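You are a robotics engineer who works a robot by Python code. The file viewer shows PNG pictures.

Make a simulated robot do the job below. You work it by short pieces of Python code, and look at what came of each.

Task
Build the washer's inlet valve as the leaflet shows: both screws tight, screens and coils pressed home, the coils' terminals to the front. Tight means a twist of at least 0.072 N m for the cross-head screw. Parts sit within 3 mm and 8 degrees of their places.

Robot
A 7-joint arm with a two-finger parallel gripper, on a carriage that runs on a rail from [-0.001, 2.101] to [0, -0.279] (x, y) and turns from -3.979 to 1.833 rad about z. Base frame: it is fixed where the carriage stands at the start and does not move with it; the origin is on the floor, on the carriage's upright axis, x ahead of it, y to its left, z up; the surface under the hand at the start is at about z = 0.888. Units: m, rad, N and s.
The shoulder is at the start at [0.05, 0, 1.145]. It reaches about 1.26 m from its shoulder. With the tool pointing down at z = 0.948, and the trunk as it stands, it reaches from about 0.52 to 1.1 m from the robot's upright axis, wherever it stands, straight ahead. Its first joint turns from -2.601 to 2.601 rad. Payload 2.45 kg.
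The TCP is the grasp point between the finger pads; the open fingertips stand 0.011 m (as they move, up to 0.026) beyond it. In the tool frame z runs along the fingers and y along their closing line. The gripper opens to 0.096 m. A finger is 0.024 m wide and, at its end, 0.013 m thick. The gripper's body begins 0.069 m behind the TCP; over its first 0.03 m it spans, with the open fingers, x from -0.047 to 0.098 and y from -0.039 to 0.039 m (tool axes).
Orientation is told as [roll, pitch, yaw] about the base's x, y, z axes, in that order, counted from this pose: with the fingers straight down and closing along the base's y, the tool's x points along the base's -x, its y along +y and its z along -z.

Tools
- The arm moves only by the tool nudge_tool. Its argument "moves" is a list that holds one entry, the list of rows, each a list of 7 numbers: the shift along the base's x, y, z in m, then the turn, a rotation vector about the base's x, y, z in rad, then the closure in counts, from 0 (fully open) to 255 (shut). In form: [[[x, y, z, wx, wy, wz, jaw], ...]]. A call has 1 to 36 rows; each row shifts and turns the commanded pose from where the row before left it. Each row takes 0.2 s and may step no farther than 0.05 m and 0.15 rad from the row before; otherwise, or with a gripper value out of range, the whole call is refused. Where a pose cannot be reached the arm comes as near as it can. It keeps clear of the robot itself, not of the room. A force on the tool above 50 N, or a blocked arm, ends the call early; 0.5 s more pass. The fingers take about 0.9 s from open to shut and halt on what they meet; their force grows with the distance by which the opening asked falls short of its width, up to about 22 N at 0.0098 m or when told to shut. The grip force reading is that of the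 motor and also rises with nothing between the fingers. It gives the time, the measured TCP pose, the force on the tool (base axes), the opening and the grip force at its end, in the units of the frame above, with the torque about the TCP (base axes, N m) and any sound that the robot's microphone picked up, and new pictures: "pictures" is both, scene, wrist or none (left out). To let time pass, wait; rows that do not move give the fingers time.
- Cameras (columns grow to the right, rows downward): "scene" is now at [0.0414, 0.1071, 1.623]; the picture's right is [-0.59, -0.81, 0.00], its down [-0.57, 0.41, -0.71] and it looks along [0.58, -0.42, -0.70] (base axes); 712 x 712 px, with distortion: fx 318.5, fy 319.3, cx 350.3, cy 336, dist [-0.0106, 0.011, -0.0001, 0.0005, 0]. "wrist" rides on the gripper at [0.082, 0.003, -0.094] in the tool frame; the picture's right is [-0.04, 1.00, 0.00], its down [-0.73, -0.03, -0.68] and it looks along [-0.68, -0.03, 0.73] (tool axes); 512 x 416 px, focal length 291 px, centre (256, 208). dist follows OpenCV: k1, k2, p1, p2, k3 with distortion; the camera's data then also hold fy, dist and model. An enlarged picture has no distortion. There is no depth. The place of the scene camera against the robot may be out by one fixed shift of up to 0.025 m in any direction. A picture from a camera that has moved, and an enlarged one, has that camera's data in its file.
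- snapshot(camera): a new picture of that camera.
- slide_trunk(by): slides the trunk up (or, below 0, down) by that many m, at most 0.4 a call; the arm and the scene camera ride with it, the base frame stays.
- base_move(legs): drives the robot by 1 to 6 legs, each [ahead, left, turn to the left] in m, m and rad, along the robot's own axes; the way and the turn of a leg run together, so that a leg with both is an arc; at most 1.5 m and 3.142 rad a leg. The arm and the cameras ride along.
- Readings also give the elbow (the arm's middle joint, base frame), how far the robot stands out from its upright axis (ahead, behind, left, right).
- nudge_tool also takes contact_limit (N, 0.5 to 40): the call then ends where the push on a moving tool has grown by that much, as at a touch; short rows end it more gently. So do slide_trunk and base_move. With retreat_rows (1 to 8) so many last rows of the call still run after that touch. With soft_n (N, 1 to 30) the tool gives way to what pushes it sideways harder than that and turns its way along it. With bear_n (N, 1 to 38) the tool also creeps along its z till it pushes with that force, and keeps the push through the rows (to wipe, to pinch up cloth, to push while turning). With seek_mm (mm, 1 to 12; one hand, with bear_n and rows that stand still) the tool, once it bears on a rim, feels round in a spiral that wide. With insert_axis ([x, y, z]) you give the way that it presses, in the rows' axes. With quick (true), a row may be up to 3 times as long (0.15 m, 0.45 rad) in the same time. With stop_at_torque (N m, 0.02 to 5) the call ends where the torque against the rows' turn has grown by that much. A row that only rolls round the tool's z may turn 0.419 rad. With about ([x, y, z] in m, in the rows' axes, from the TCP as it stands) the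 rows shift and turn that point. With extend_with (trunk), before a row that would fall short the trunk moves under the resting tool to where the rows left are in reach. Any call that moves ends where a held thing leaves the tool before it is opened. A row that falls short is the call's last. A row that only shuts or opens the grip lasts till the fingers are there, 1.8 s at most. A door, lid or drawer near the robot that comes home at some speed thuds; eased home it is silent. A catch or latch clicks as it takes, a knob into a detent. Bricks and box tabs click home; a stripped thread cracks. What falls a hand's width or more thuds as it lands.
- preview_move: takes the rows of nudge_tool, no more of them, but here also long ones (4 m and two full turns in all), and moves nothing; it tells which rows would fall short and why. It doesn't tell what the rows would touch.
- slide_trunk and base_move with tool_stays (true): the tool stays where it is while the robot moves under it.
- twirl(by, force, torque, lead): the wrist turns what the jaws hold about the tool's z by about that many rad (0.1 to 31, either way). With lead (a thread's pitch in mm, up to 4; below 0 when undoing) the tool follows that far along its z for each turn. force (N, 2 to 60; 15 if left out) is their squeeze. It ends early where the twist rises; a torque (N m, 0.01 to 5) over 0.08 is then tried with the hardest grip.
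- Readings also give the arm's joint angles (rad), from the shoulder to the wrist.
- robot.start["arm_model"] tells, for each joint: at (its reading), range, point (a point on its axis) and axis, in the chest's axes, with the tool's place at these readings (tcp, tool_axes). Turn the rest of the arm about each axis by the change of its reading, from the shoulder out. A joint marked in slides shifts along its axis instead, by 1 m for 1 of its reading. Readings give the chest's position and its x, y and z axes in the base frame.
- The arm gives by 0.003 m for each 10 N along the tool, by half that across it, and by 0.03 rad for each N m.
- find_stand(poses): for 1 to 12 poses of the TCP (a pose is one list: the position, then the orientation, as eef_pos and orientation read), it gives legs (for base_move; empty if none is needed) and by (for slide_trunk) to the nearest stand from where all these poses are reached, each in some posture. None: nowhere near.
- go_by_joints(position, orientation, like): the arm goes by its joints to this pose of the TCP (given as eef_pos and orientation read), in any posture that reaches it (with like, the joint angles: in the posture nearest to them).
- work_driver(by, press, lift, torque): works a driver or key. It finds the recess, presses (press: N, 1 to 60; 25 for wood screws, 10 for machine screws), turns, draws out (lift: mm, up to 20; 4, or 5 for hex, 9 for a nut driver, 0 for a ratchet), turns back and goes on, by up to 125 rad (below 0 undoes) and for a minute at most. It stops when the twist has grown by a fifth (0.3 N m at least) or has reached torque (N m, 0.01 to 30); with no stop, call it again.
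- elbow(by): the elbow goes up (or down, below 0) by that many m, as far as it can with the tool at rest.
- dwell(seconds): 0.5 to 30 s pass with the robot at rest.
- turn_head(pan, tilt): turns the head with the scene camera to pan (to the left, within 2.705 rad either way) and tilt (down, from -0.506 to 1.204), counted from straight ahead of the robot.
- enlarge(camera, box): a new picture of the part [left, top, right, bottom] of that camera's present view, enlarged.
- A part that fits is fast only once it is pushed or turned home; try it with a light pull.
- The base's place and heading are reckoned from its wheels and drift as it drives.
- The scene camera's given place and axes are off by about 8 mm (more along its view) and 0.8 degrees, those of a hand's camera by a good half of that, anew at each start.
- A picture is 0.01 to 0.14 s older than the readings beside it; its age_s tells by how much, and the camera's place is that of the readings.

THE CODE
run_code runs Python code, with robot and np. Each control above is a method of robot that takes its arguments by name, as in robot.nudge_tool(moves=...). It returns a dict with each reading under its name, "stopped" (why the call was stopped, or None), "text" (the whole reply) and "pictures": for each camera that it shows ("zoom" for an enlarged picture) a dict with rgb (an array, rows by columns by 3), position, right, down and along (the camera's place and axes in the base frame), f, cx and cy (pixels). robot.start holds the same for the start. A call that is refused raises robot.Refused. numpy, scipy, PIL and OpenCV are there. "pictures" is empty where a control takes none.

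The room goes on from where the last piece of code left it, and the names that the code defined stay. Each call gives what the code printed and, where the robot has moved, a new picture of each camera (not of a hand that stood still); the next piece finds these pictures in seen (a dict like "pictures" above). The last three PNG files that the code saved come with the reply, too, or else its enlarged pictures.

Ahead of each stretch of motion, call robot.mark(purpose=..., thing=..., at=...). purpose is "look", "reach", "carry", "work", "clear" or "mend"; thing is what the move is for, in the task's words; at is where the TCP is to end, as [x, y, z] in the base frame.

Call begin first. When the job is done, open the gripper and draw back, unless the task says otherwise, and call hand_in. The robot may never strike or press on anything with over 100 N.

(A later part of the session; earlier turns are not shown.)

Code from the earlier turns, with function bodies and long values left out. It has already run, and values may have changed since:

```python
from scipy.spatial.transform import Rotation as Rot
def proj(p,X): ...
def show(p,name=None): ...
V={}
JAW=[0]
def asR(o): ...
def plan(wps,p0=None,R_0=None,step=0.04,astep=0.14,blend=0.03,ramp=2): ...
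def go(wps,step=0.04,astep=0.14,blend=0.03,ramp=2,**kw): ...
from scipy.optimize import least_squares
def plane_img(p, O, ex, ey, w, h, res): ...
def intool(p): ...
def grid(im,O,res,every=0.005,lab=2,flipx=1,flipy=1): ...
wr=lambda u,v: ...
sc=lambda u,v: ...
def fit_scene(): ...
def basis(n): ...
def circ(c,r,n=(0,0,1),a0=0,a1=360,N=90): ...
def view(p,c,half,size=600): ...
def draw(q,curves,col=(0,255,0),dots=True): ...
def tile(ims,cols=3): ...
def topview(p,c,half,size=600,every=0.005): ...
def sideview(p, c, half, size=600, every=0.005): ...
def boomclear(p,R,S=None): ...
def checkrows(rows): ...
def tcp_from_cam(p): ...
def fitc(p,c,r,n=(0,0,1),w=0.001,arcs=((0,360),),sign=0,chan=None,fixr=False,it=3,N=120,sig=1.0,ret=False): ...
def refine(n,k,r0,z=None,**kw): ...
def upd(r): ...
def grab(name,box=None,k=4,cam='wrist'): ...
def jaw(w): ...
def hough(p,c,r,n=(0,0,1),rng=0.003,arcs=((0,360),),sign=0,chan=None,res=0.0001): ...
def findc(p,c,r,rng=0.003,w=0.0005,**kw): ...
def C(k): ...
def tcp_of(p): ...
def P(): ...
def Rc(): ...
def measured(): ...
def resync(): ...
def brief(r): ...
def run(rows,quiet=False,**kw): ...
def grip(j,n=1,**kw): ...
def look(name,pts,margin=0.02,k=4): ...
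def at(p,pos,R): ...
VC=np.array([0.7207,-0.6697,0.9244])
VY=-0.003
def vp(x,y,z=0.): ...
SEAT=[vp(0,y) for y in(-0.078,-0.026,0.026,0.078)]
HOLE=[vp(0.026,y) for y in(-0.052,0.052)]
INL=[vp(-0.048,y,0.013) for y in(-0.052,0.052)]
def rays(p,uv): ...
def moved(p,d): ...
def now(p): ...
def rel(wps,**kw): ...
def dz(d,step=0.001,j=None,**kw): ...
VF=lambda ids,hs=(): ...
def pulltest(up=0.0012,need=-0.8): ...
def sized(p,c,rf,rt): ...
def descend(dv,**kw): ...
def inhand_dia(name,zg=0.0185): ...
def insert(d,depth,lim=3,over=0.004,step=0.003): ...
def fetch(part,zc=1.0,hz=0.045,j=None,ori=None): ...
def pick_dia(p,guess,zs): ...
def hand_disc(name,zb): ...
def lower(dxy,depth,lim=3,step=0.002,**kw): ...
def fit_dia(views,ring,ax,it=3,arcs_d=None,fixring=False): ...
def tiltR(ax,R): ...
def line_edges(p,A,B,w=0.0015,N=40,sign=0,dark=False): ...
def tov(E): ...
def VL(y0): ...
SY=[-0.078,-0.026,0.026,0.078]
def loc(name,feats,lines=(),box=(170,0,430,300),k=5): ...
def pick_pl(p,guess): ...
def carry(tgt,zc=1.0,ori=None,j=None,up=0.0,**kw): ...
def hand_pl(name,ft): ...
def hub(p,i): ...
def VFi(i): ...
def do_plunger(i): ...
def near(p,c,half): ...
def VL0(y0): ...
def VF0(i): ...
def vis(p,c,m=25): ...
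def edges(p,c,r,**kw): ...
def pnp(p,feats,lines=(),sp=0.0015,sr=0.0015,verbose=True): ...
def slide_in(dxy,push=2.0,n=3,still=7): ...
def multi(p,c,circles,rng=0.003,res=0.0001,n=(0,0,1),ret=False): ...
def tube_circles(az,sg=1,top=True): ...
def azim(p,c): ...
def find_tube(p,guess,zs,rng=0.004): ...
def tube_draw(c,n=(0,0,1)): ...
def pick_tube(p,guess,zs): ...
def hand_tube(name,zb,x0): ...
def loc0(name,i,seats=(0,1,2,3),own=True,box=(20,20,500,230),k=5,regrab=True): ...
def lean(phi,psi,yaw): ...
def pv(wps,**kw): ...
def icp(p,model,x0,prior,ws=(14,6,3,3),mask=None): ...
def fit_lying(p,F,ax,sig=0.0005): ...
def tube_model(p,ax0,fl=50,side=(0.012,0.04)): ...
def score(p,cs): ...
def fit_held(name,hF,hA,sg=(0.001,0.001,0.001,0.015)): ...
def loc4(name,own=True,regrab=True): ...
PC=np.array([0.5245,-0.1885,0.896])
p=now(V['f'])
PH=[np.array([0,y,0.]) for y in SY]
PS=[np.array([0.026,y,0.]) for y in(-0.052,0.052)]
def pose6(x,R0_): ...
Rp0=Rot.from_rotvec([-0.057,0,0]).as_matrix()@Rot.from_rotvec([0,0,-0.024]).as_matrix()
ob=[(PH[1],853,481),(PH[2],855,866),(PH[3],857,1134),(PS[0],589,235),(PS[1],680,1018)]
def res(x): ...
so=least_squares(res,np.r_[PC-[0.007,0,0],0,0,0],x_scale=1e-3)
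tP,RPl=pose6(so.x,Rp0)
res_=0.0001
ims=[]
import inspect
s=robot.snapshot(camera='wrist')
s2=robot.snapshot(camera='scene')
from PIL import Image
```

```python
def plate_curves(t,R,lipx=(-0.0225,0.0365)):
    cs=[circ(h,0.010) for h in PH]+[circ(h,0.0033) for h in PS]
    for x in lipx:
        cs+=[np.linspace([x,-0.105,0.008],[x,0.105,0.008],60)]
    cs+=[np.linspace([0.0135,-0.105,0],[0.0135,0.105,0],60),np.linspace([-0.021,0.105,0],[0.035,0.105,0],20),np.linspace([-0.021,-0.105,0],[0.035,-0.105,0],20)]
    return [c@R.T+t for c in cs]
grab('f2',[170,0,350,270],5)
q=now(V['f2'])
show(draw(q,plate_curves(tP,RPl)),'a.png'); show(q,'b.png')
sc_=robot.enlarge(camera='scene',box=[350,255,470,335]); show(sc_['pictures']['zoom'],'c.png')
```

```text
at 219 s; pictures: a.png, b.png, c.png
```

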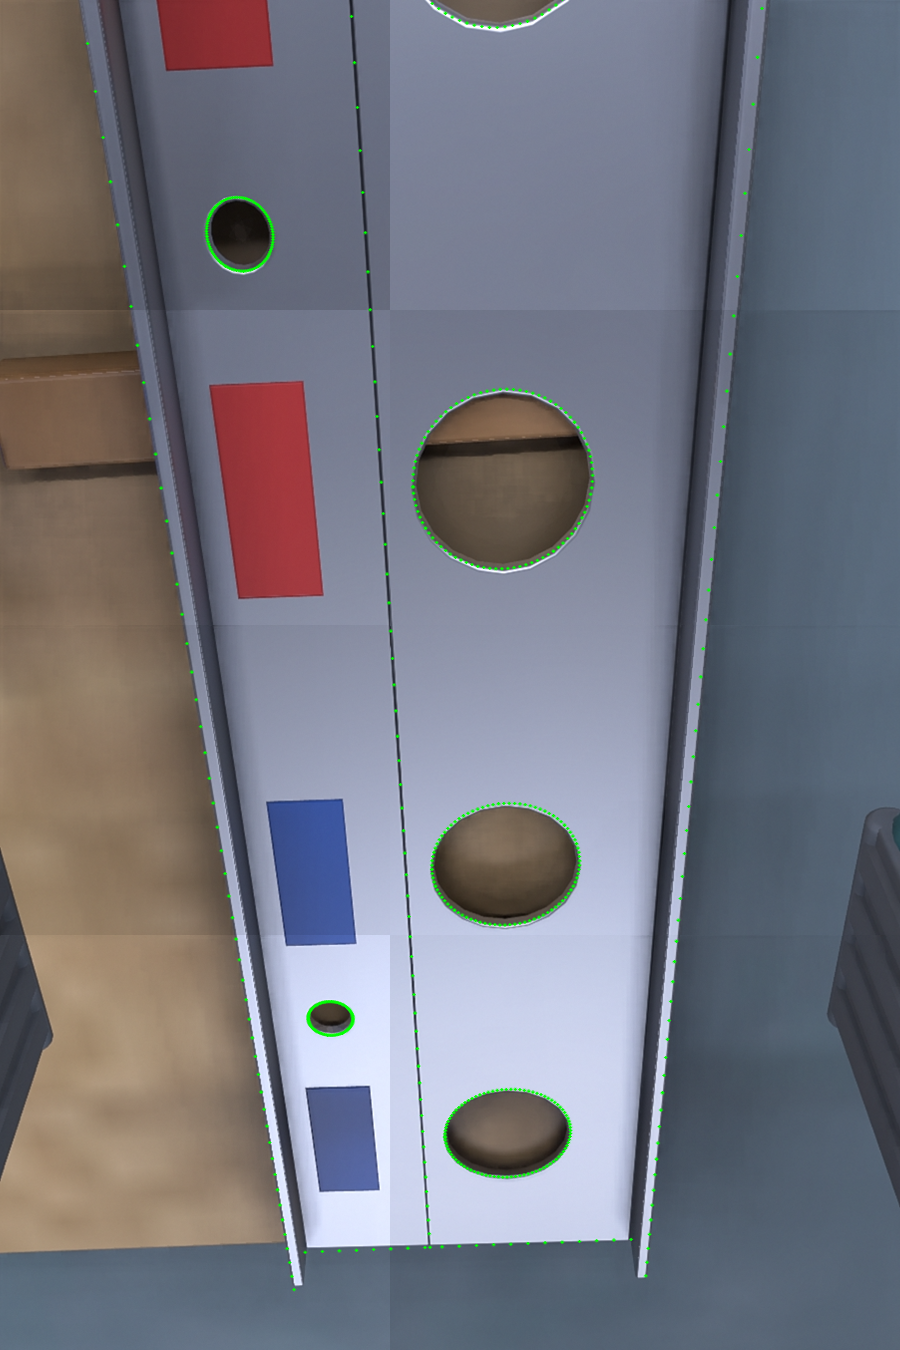

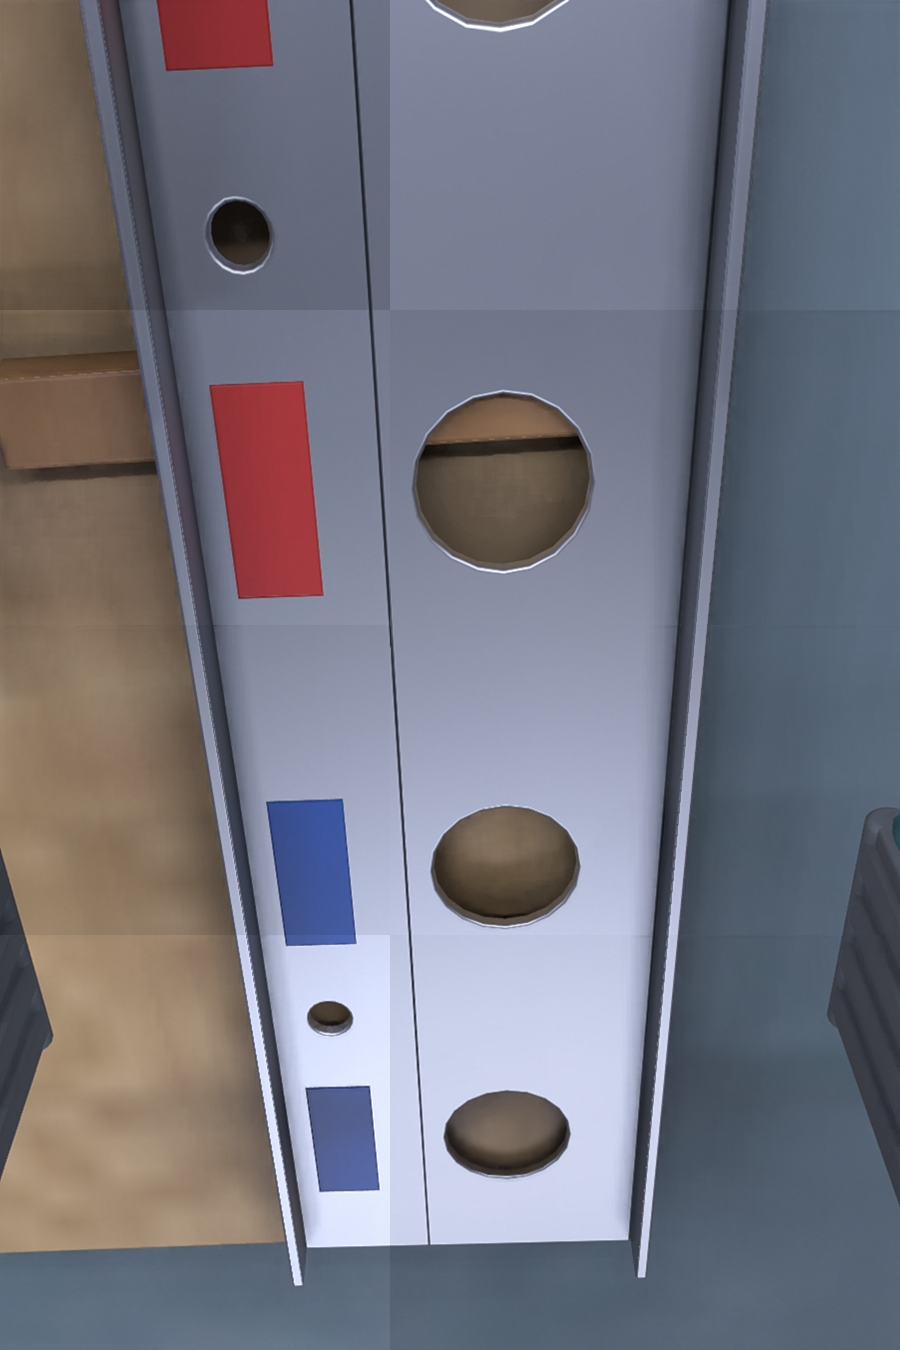

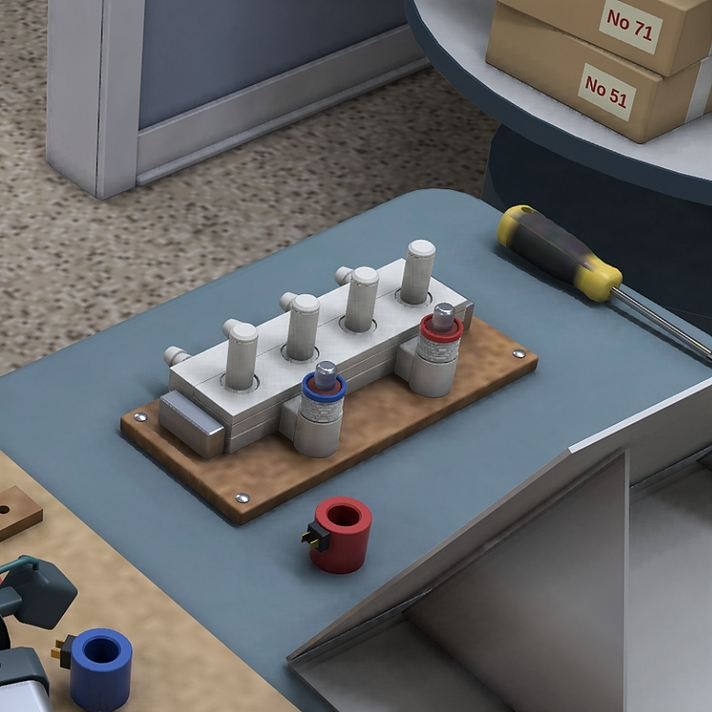

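```python
RPl0=Rot.from_rotvec([-0.055,-0.006,-0.023]).as_matrix()
tg=tP+RPl0@np.array([0.007,0,0.0222])
tg=tg-Rc()[:,1]*0.0004
d=tg-measured()[0];print(tg,d)
print(pv([(P()+d,None),(P()+d+[0,0,0.09],np.pi/2),(vp(0.007,0,0.075),np.pi/2),(vp(0.007,0,0.0235),np.pi/2)]))
robot.mark(purpose='reach',thing='plate',at=[float(x) for x in tg])
r=descend(d)
r=grip(255)
grab('g',[110,0,420,300],4);show(V['g'],'a.png')
```

```text
[ 0.5231 -0.1872  0.9175] [-0.0013  0.002  -0.0461]
every row is in reach
t 220.9 cmd [ 0.5232 -0.1865  0.9189] meas-cmd mm [-0.7  0.5 -0.7] mrad [ 0.4 -2.3  2.5] F [-0.3, 0.7, -0.2] T [-0.01, 0.0, -0.03] open 0.0778 grip 0.1 stopped None
t 222.1 cmd [ 0.5232 -0.1865  0.9189] meas-cmd mm [-1.   0.5 -0.6] mrad [ 0.5 -1.9  2.3] F [0.1, -0.5, -0.1] T [0.02, -0.01, 0.0] open 0.0597 grip 21.5 stopped None
   mean force: [-0.33, 0.08, -0.19]
at 222 s; pictures: scene, wrist, a.png
```

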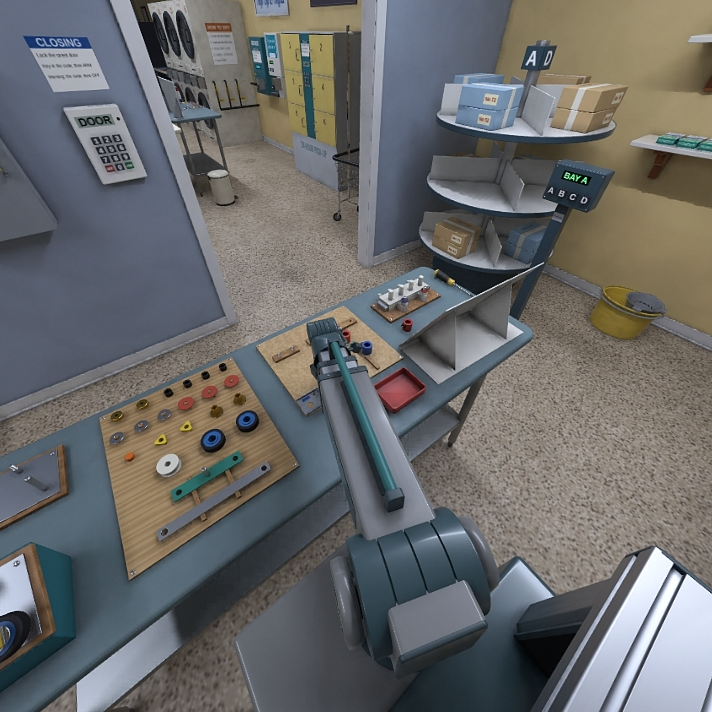

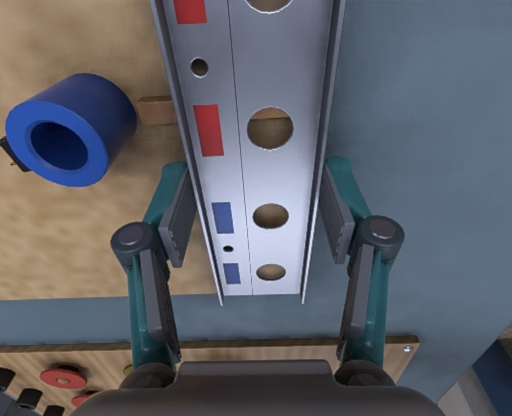

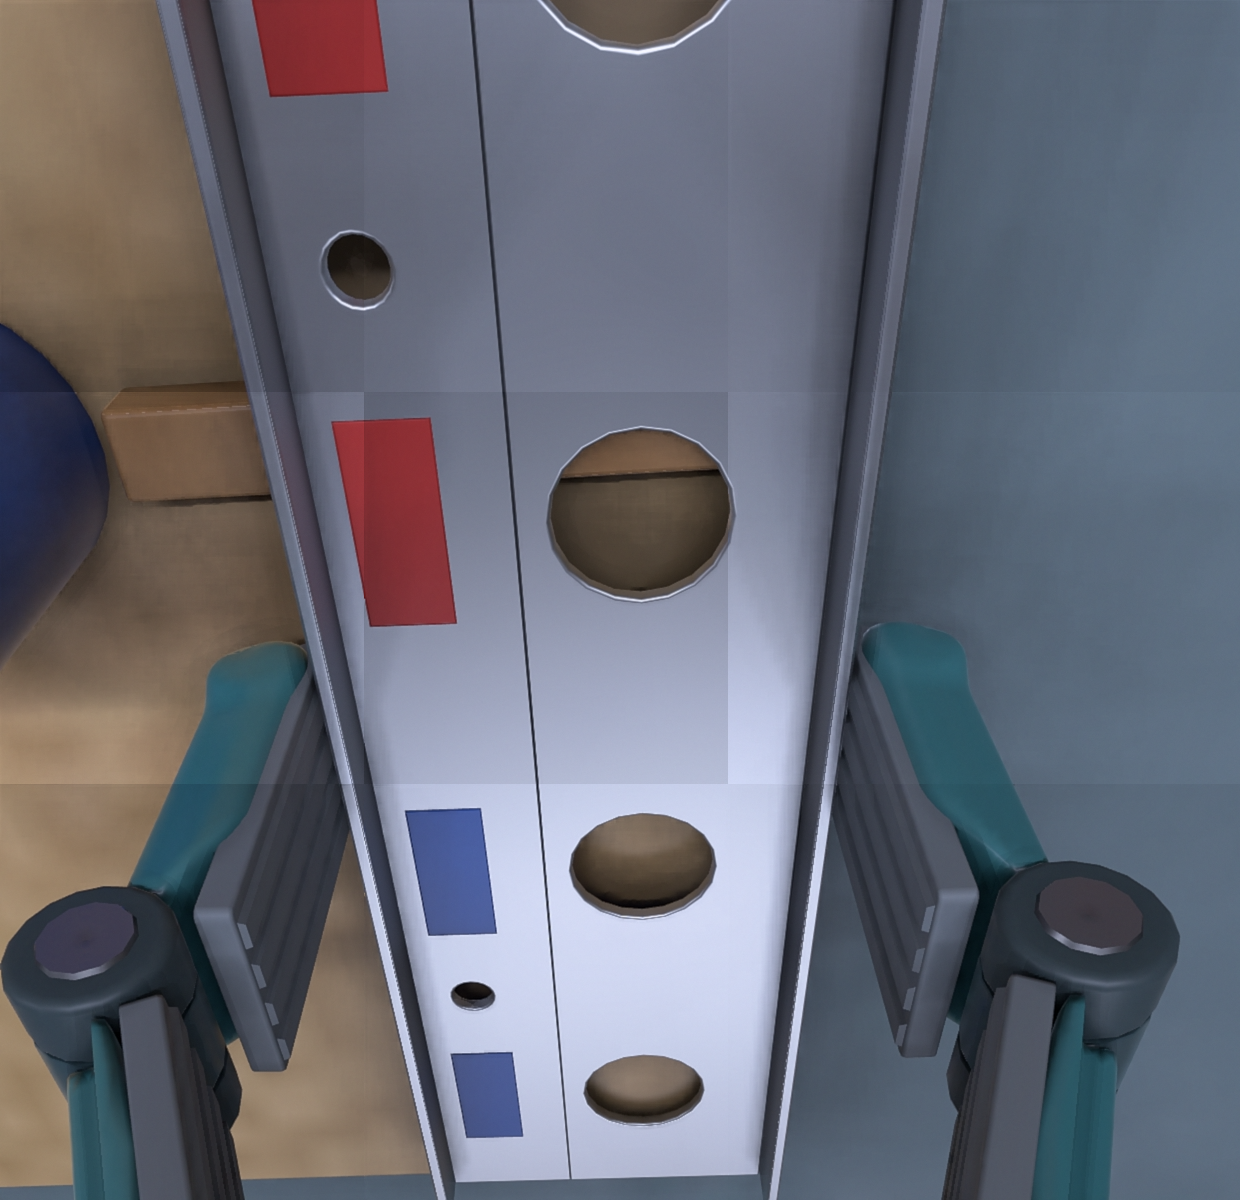

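```python
def plate_model_pts():
    cs=[circ(h,0.0100) for h in PH]+[circ(h,0.0033,N=40) for h in PS]
    cs+=[np.linspace([0.0135,-0.10,0],[0.0135,0.10,0],60)]
    for yc in (-0.078,-0.026,0.026,0.078):
        for a,b in (((21,-12),(31,-12)),((31,-12),(31,12)),((31,12),(21,12)),((21,12),(21,-12))):
            cs.append(np.linspace([a[0]*1e-3,yc+a[1]*1e-3,0.0002],[b[0]*1e-3,yc+b[1]*1e-3,0.0002],14)[2:-2])
    return cs
PM=plate_model_pts()
def fit_plate(q,t0,R0_,ws=(14,6,3,3),PM=PM,mask=None):
    H_,W_=q['rgb'].shape[:2]
    mk=lambda U:((U[:,0]>8)&(U[:,0]<W_-8)&(U[:,1]>8)&(U[:,1]<H_-8))*(1 if mask is None else mask(U))
    def model(x,x_=None):
        t,R=pose6(x,R0_);return [c@R.T+t for c in PM]
    x,e=icp(q,model,np.r_[t0,0,0,0],lambda y:np.r_[(y[:3]-t0)/0.01,y[3:]/0.1],ws=ws,mask=mk)
    return (*pose6(x,R0_),e)
q=now(V['g'])
t1,R1,e=fit_plate(q,tP+[-0.0005,0,0],RPl0,ws=(25,14,6,3,3));print(t1,Rot.from_matrix(R1).as_rotvec(),e)
mp,mR=measured();print('in tool',mR.T@(t1-mp),Rot.from_matrix(R1@(mR@asR(np.pi/2).T).T).as_rotvec())
show(draw(q,[c@R1.T+t1 for c in PM]+plate_curves(t1,R1,(-0.023,0.037))[6:8]),'a.png')
```

```text
[ 0.5153 -0.1867  0.8972] [-0.0599 -0.0118 -0.0272] 0.45450593992703164
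in tool [-0.0004  0.007   0.0211] [-0.0035 -0.0093 -0.0052]
at 222 s; pictures: a.png
```

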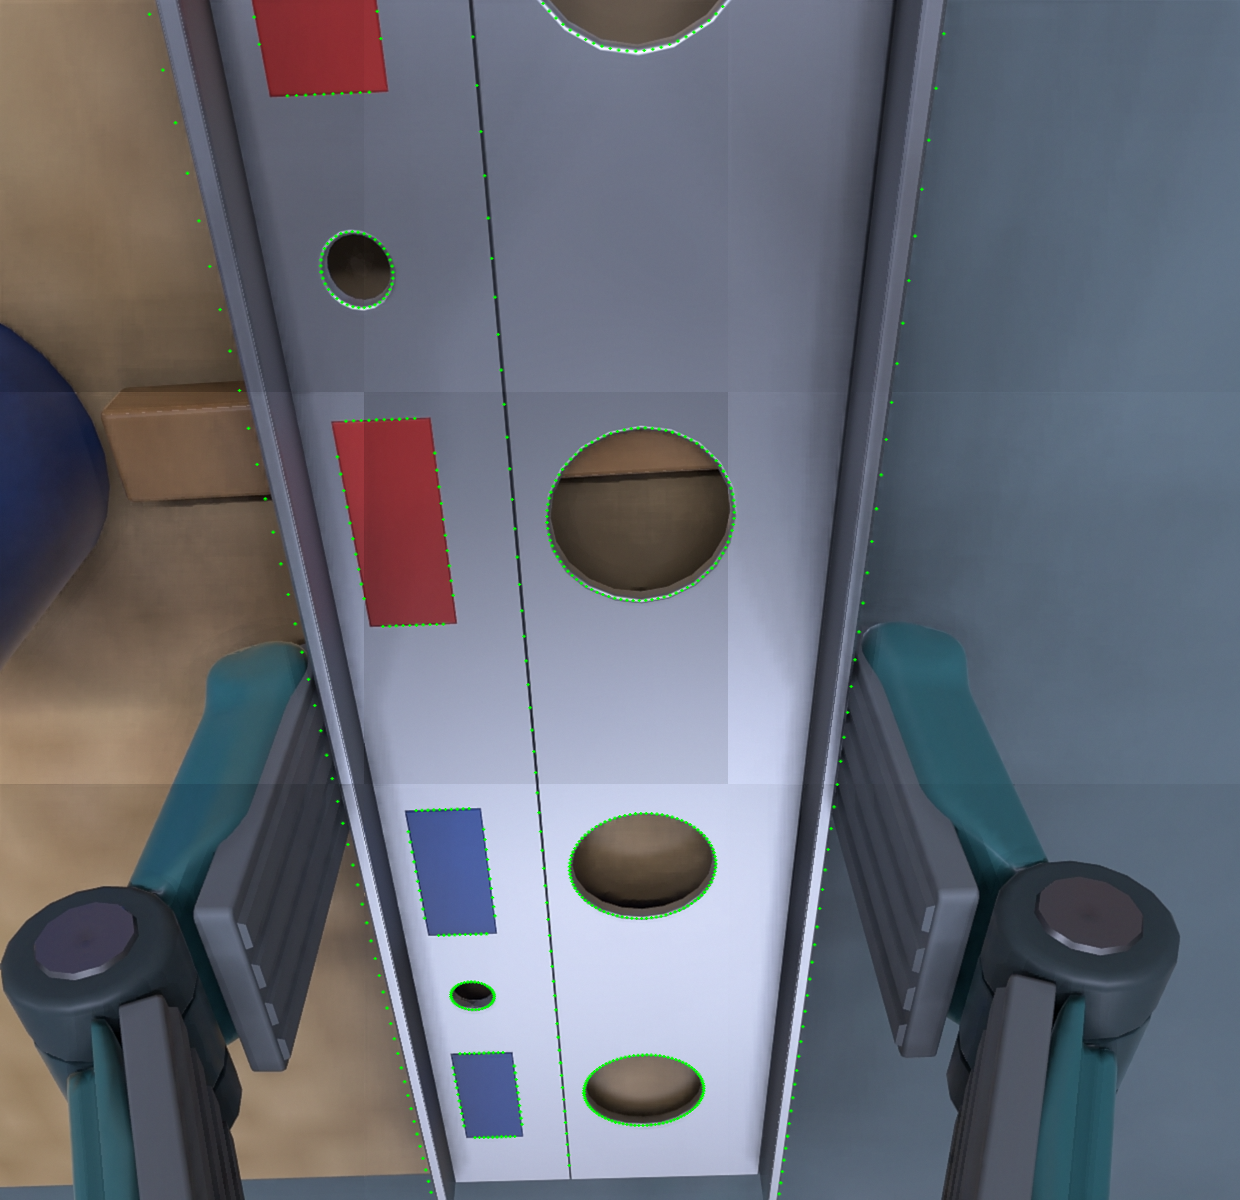

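```python
PLt=mR.T@(t1-mp);PLR=mR.T@R1
RV=Rot.from_rotvec([0,0,VY]).as_matrix()
Rgoal=RV@PLR.T   # hand orientation that puts the plate square
Rgoal=Rot.from_matrix(np.array([Rgoal,asR(np.pi/2+VY)])).mean().as_matrix()
ZTT=0.9647
tg=vp(0,0,0)*[1,1,0]+[0,0,ZTT+0.012]-Rgoal@PLt
p0=P()
rows=plan([(p0+[0,0,0.075],None,None),((0.67,-0.40,1.02),Rgoal,None),((tg[0],tg[1],1.02),Rgoal,None),(tg,Rgoal,None)],step=0.035,blend=0.04,ramp=3)
print(tg,len(rows),checkrows(rows))
assert checkrows(rows)[0]>0
robot.mark(purpose='carry',thing='plate',at=[float(x) for x in vp(0.007,0,0.023)])
r=run(rows)
grab('h',[110,0,420,300],4);show(V['h'],'a.png')
sc_=robot.enlarge(camera='scene',box=[350,255,470,335]); show(sc_['pictures']['zoom'],'c.png')
```

```text
[ 0.7278 -0.6701  0.9977] 22 (np.float64(0.05322497146255709), np.float64(0.9543768804346393))
t 227.0 cmd [ 0.7278 -0.6701  0.9977] meas-cmd mm [-0.3  0.2 -1.1] mrad [-0.9 -1.   4.5] F [-0.2, -0.5, -1.3] T [0.01, 0.03, -0.01] open 0.0597 grip 21.5 stopped None
at 227 s; pictures: scene, wrist, a.png, c.png
```

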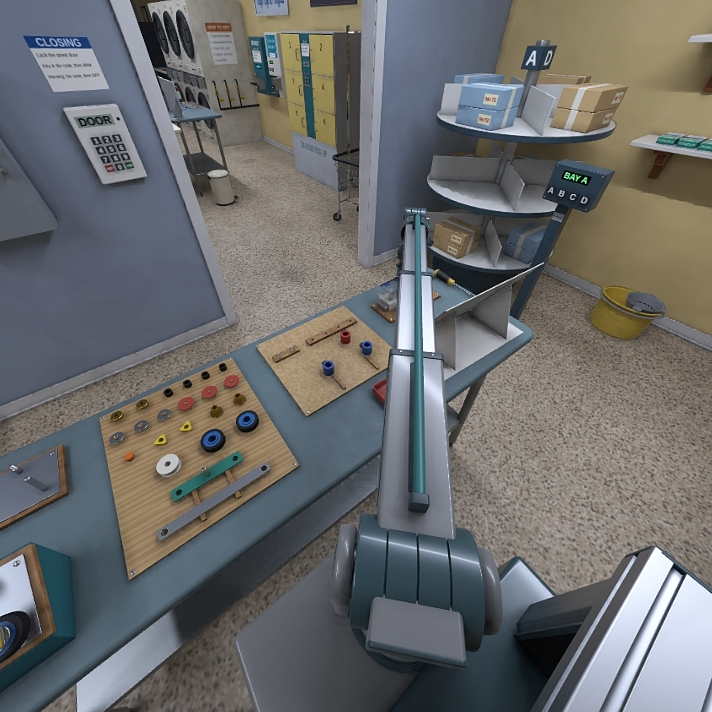

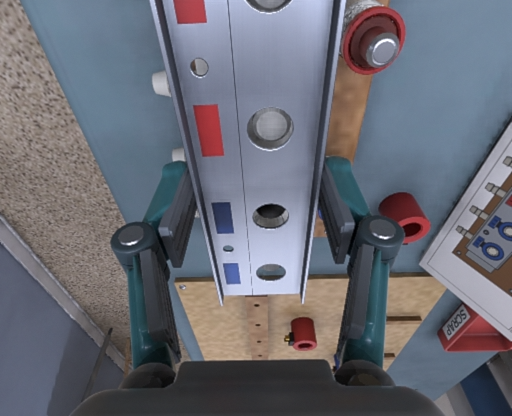

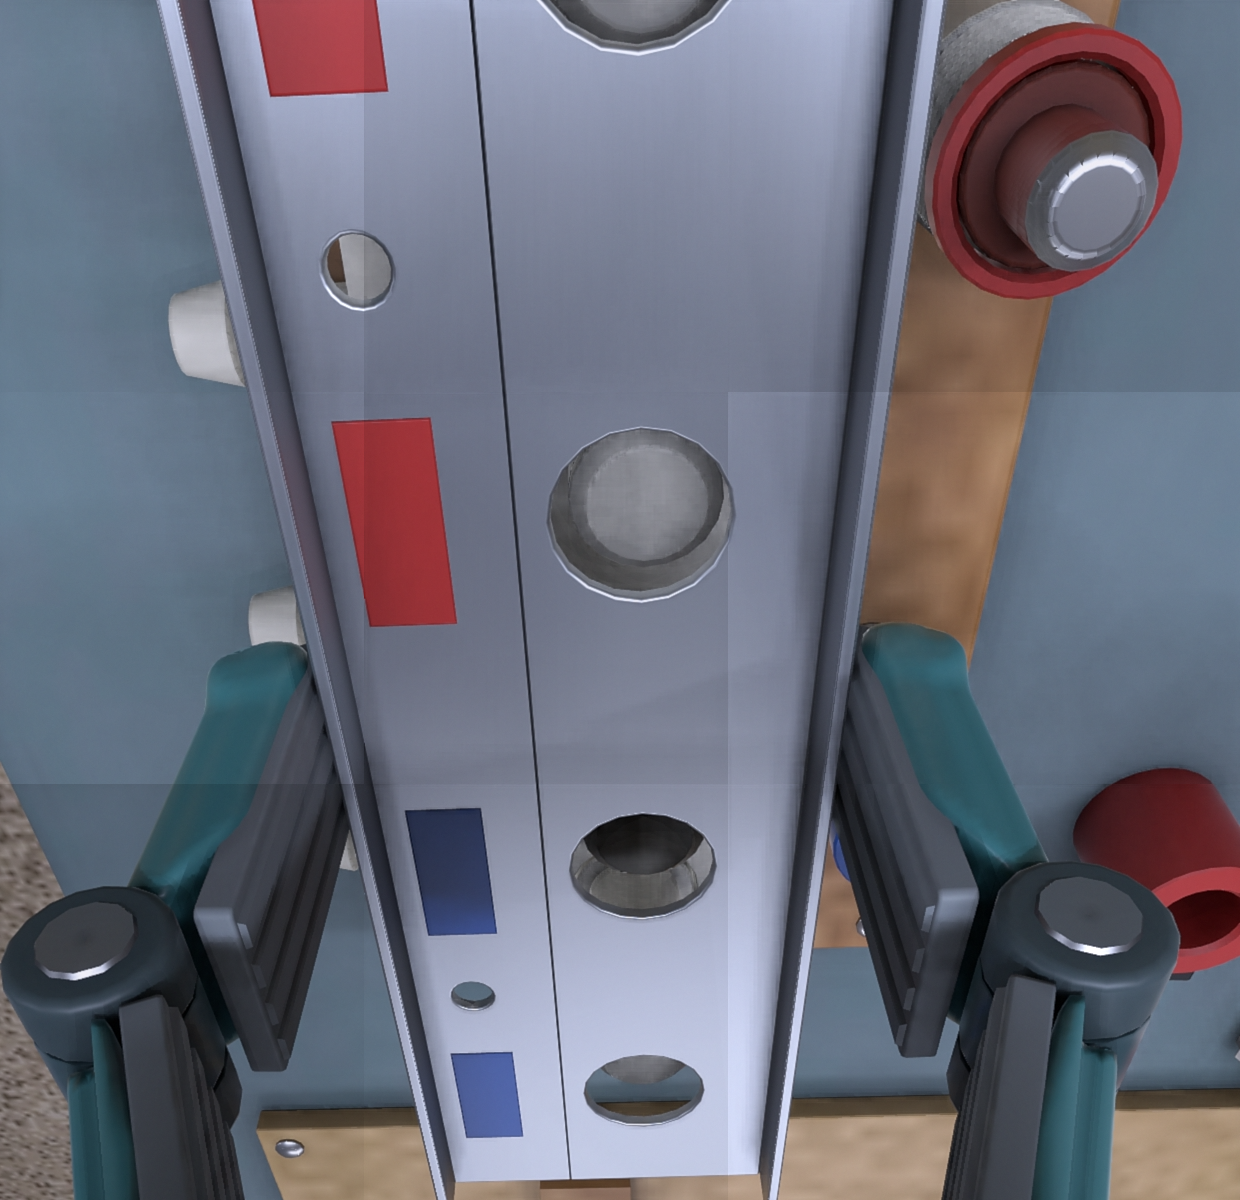

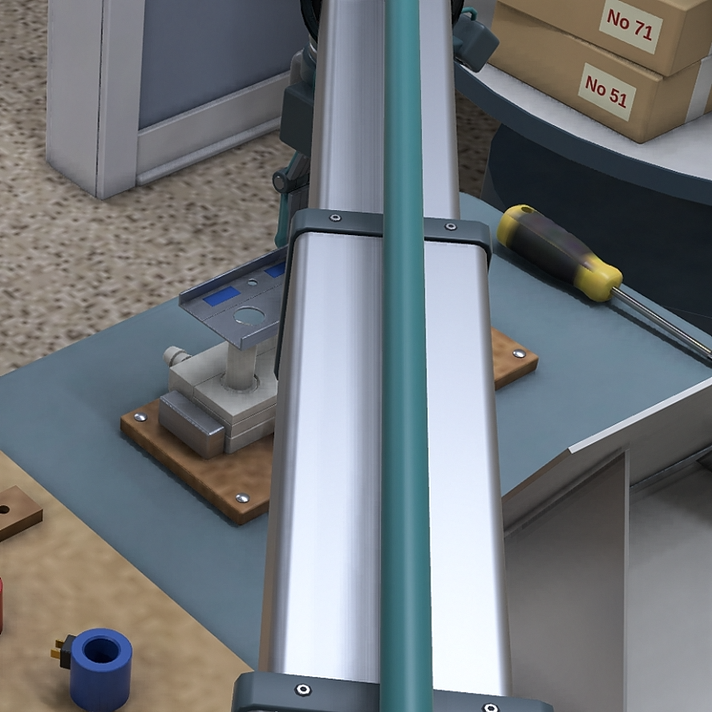

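```python
print(INL)
q=now(V['h'])
mp,mR=measured()
t2,R2,e=fit_plate(q,mp+mR@PLt,mR@PLR,ws=(6,3,3));print(t2-VC,Rot.from_matrix(R2).as_rotvec(),e, mR.T@(t2-mp))
cs=[]
for s_ in SEAT:
    cs+=[circ(s_*[1,1,0]+[0,0,ZTT],0.0073,N=60),circ(s_*[1,1,0]+[0,0,ZTT-0.0017],0.009,N=60)]
cs+=[circ(INL[0],0.012),circ(INL[0],0.014)]
show(draw(q,cs),'a.png')
grab('h2',[235,0,305,290],6)
q2=now(V['h2']);im=q2['rgb'].astype(float);im=np.clip((im-40)*1.7,0,255).astype(np.uint8);q2['rgb']=im
show(tile([q2,draw(q2,cs)],2),'b.png')
```

```text
[array([ 0.6725, -0.7216,  0.9374]), array([ 0.6729, -0.6176,  0.9374])]
[-0.0003  0.0002  0.0513] [-0.0033 -0.0019 -0.0015] 0.45021479580391655 [-0.0004  0.007   0.021 ]
at 227 s; pictures: a.png, b.png
```

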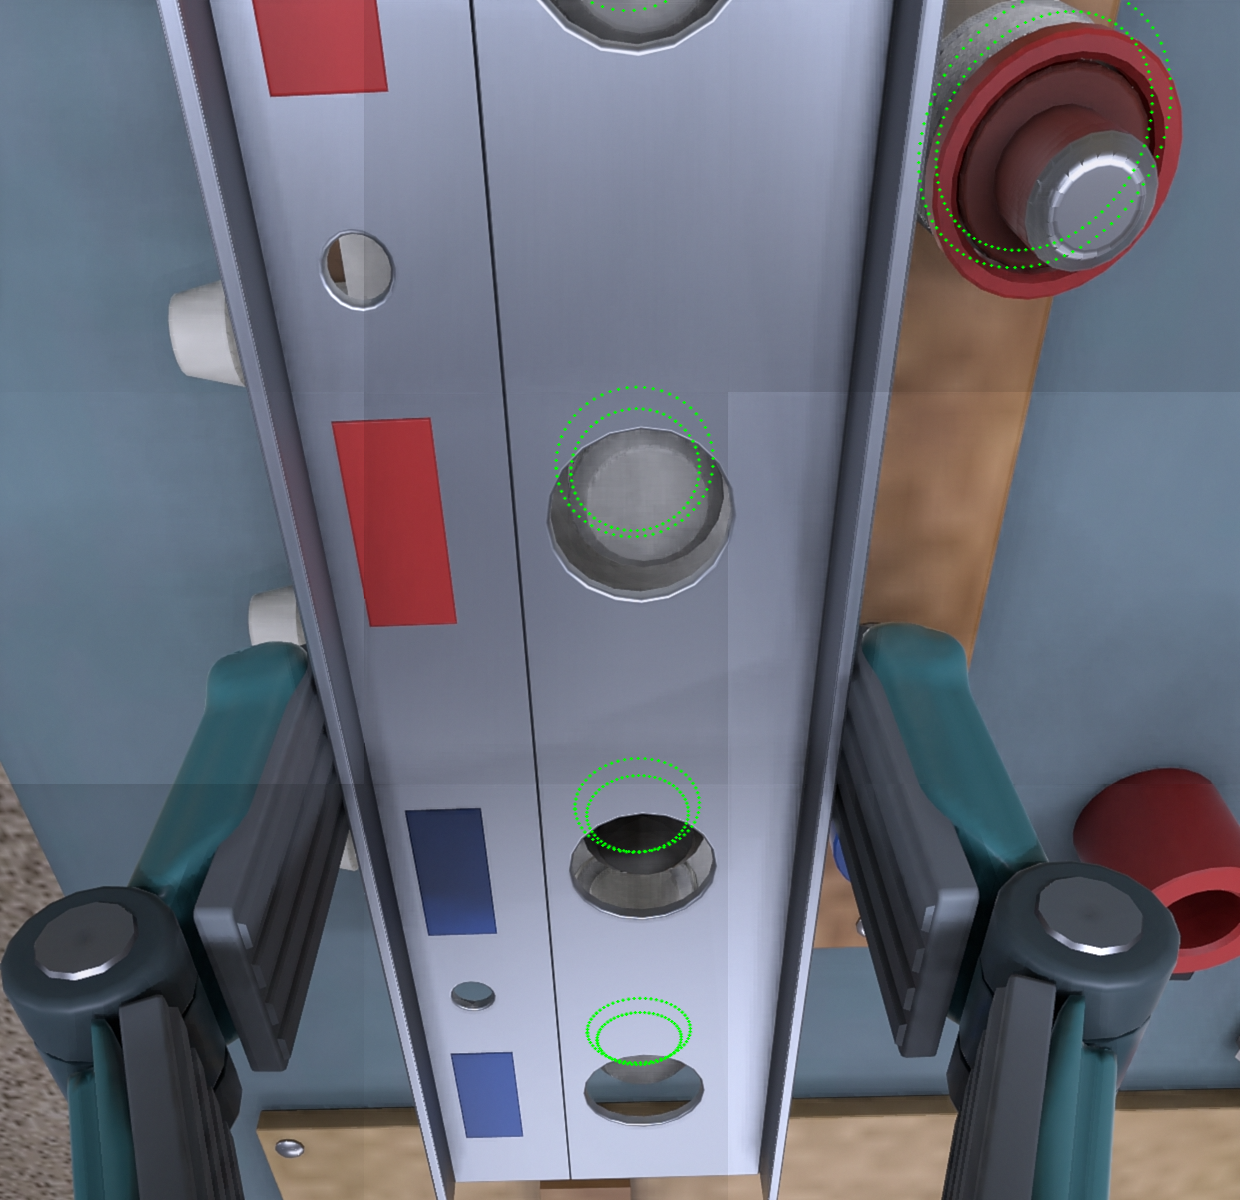

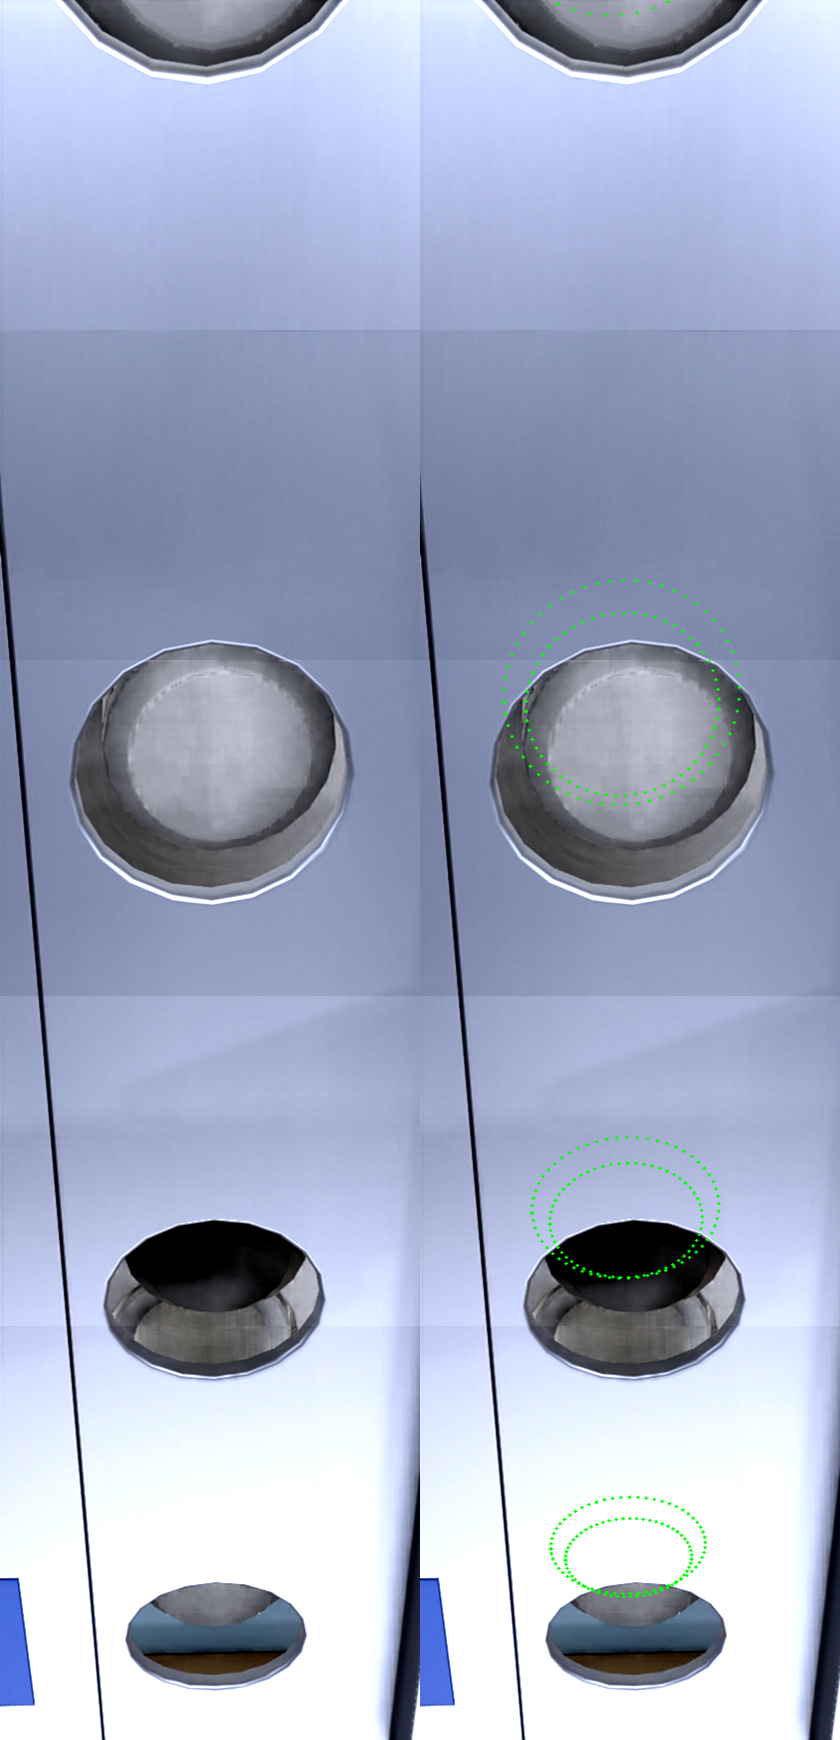

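```python
q2=now(V['h2'])
print(q2['position']-VC)
tops=[s_*[1,1,0]+[0,0,ZTT] for s_ in SEAT]
c1,r1,qq=findc(q2,tops[1]+[-0.001,0.0035,0],0.0072,rng=0.002);print(1,(c1-tops[1])*1e3,r1,qq)
c1,r1,qq=findc(q2,tops[1]+[-0.001,0.0035,-0.002],0.009,rng=0.002,arcs=((-10,190),));print(1,(c1-tops[1])*1e3,r1,qq)
def tm(x,x_=None):
    Rm=Rot.from_rotvec(x[3:6]).as_matrix()
    cs=[circ(tops[0],0.0072,a0=55,a1=125,N=20),circ(tops[1],0.0072,N=60),circ(tops[1]+[0,0,-0.002],0.009,a0=0,a1=180,N=40),circ(tops[2]+[0,0,-0.002],0.009,a0=15,a1=45,N=10),circ(tops[2]+[0,0,-0.002],0.009,a0=135,a1=165,N=10),circ(tops[2],0.0072,a0=65,a1=115,N=15),circ(tops[3],0.0072,a0=60,a1=120,N=20),circ(tops[3]+[0,0,-0.002],0.009,a0=35,a1=55,N=10),circ(tops[3]+[0,0,-0.002],0.009,a0=125,a1=145,N=10)]
    o=vp(0,0,0.04)
    return [(c-o)@Rm.T+o+x[:3] for c in cs]
print(basis((0,0,1)))
x,e=icp(q2,tm,[-0.001,0.003,0.001,0,0,0],lambda y:np.r_[y[:3]/0.005,y[3:]/0.003],ws=(14,8,4,3));print(x*1e3,e)
q3=dict(q2);q3['rgb']=np.clip((q2['rgb']/255.)**0.6*330-50,0,255).astype(np.uint8)
show(tile([q3,draw(q3,tm(x))],2),'b.png')
```

```text
[ 0.0036 -0.0849  0.1658]
1 [-1.3078  4.1108  0.    ] 0.007187183357882434 0.95
1 [-1.3565  4.2149 -2.    ] 0.009052890812825483 0.9701492537313433
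(array([1., 0., 0.]), array([0., 1., 0.]), array([0., 0., 1.]))
[-1.1     3.4225  1.4569  5.1671 -0.1291 -6.4681] 0.48364303089351507
at 227 s; pictures: b.png
```

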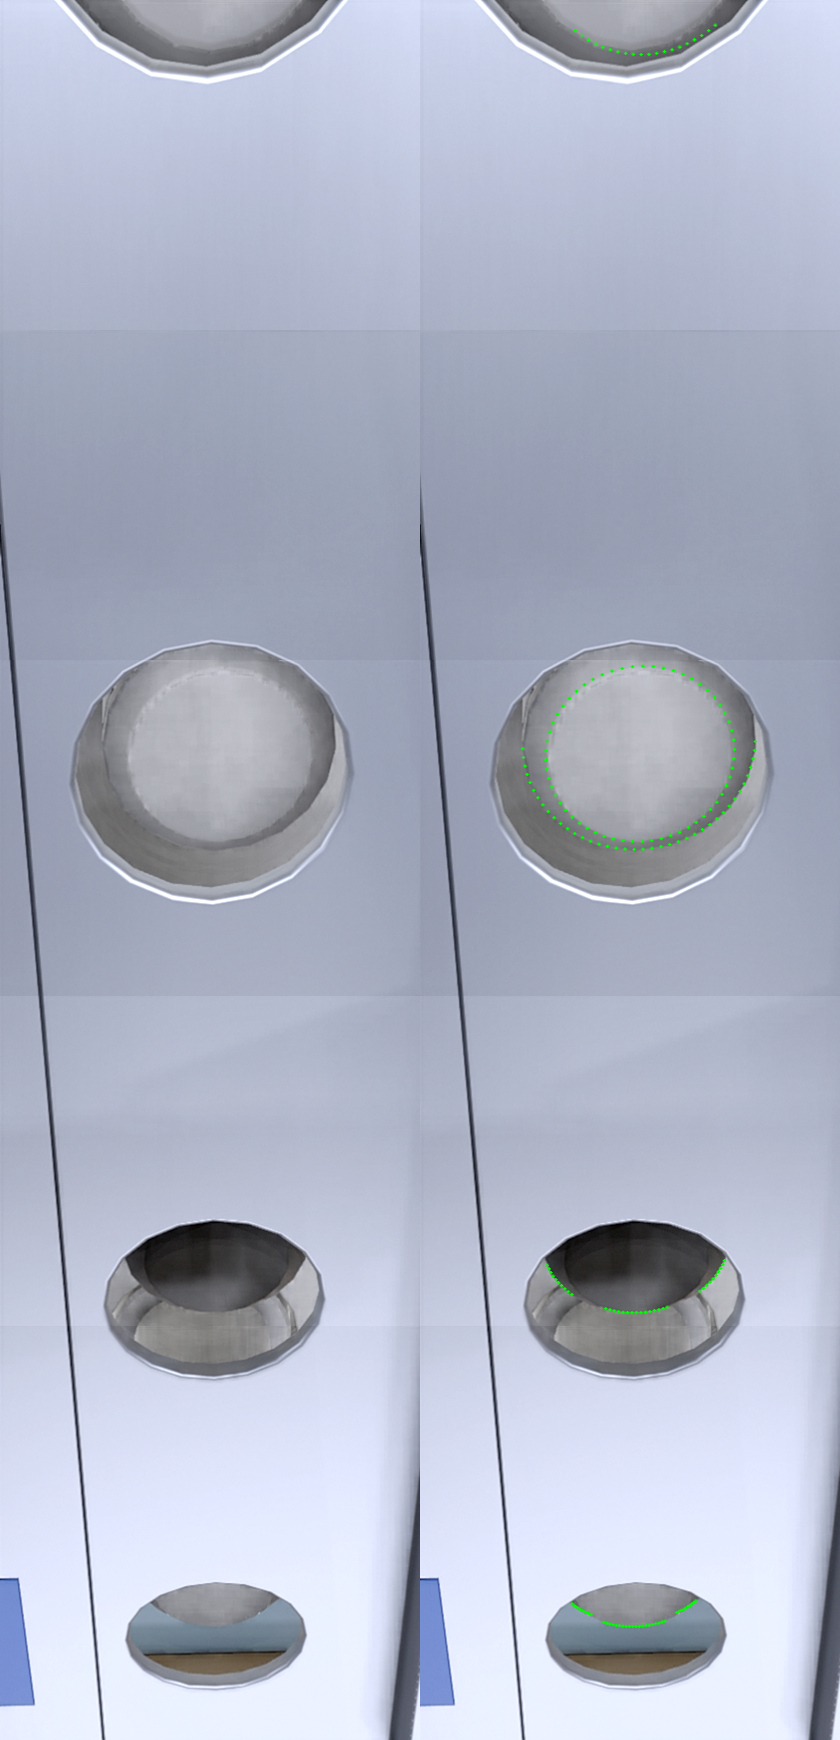

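```python
j=JAW[0]
rows=[[-0.0004,0.0016,-0.001,0.0025,0,-0.003,j],[-0.0004,0.0016,-0.002,0.0025,0,-0.003,j],[0,0,-0.002,0,0,0,j]]+[[0,0,-0.002,0,0,0,j]]*4+[[0,0,-0.005,0,0,0,j]]*6
r=run(rows,contact_limit=3)
grab('h',[110,0,420,300],4);show(V['h'],'a.png')
```

```text
t 230.1 cmd [ 0.727  -0.6669  0.9547] meas-cmd mm [-0.3 -0.5 -2.3] mrad [ 2.6 -5.6  2.1] F [-0.1, -0.1, -2.5] T [0.0, 0.0, 0.01] open 0.0597 grip 21.5 stopped None
at 230 s; pictures: scene, wrist, a.png
```

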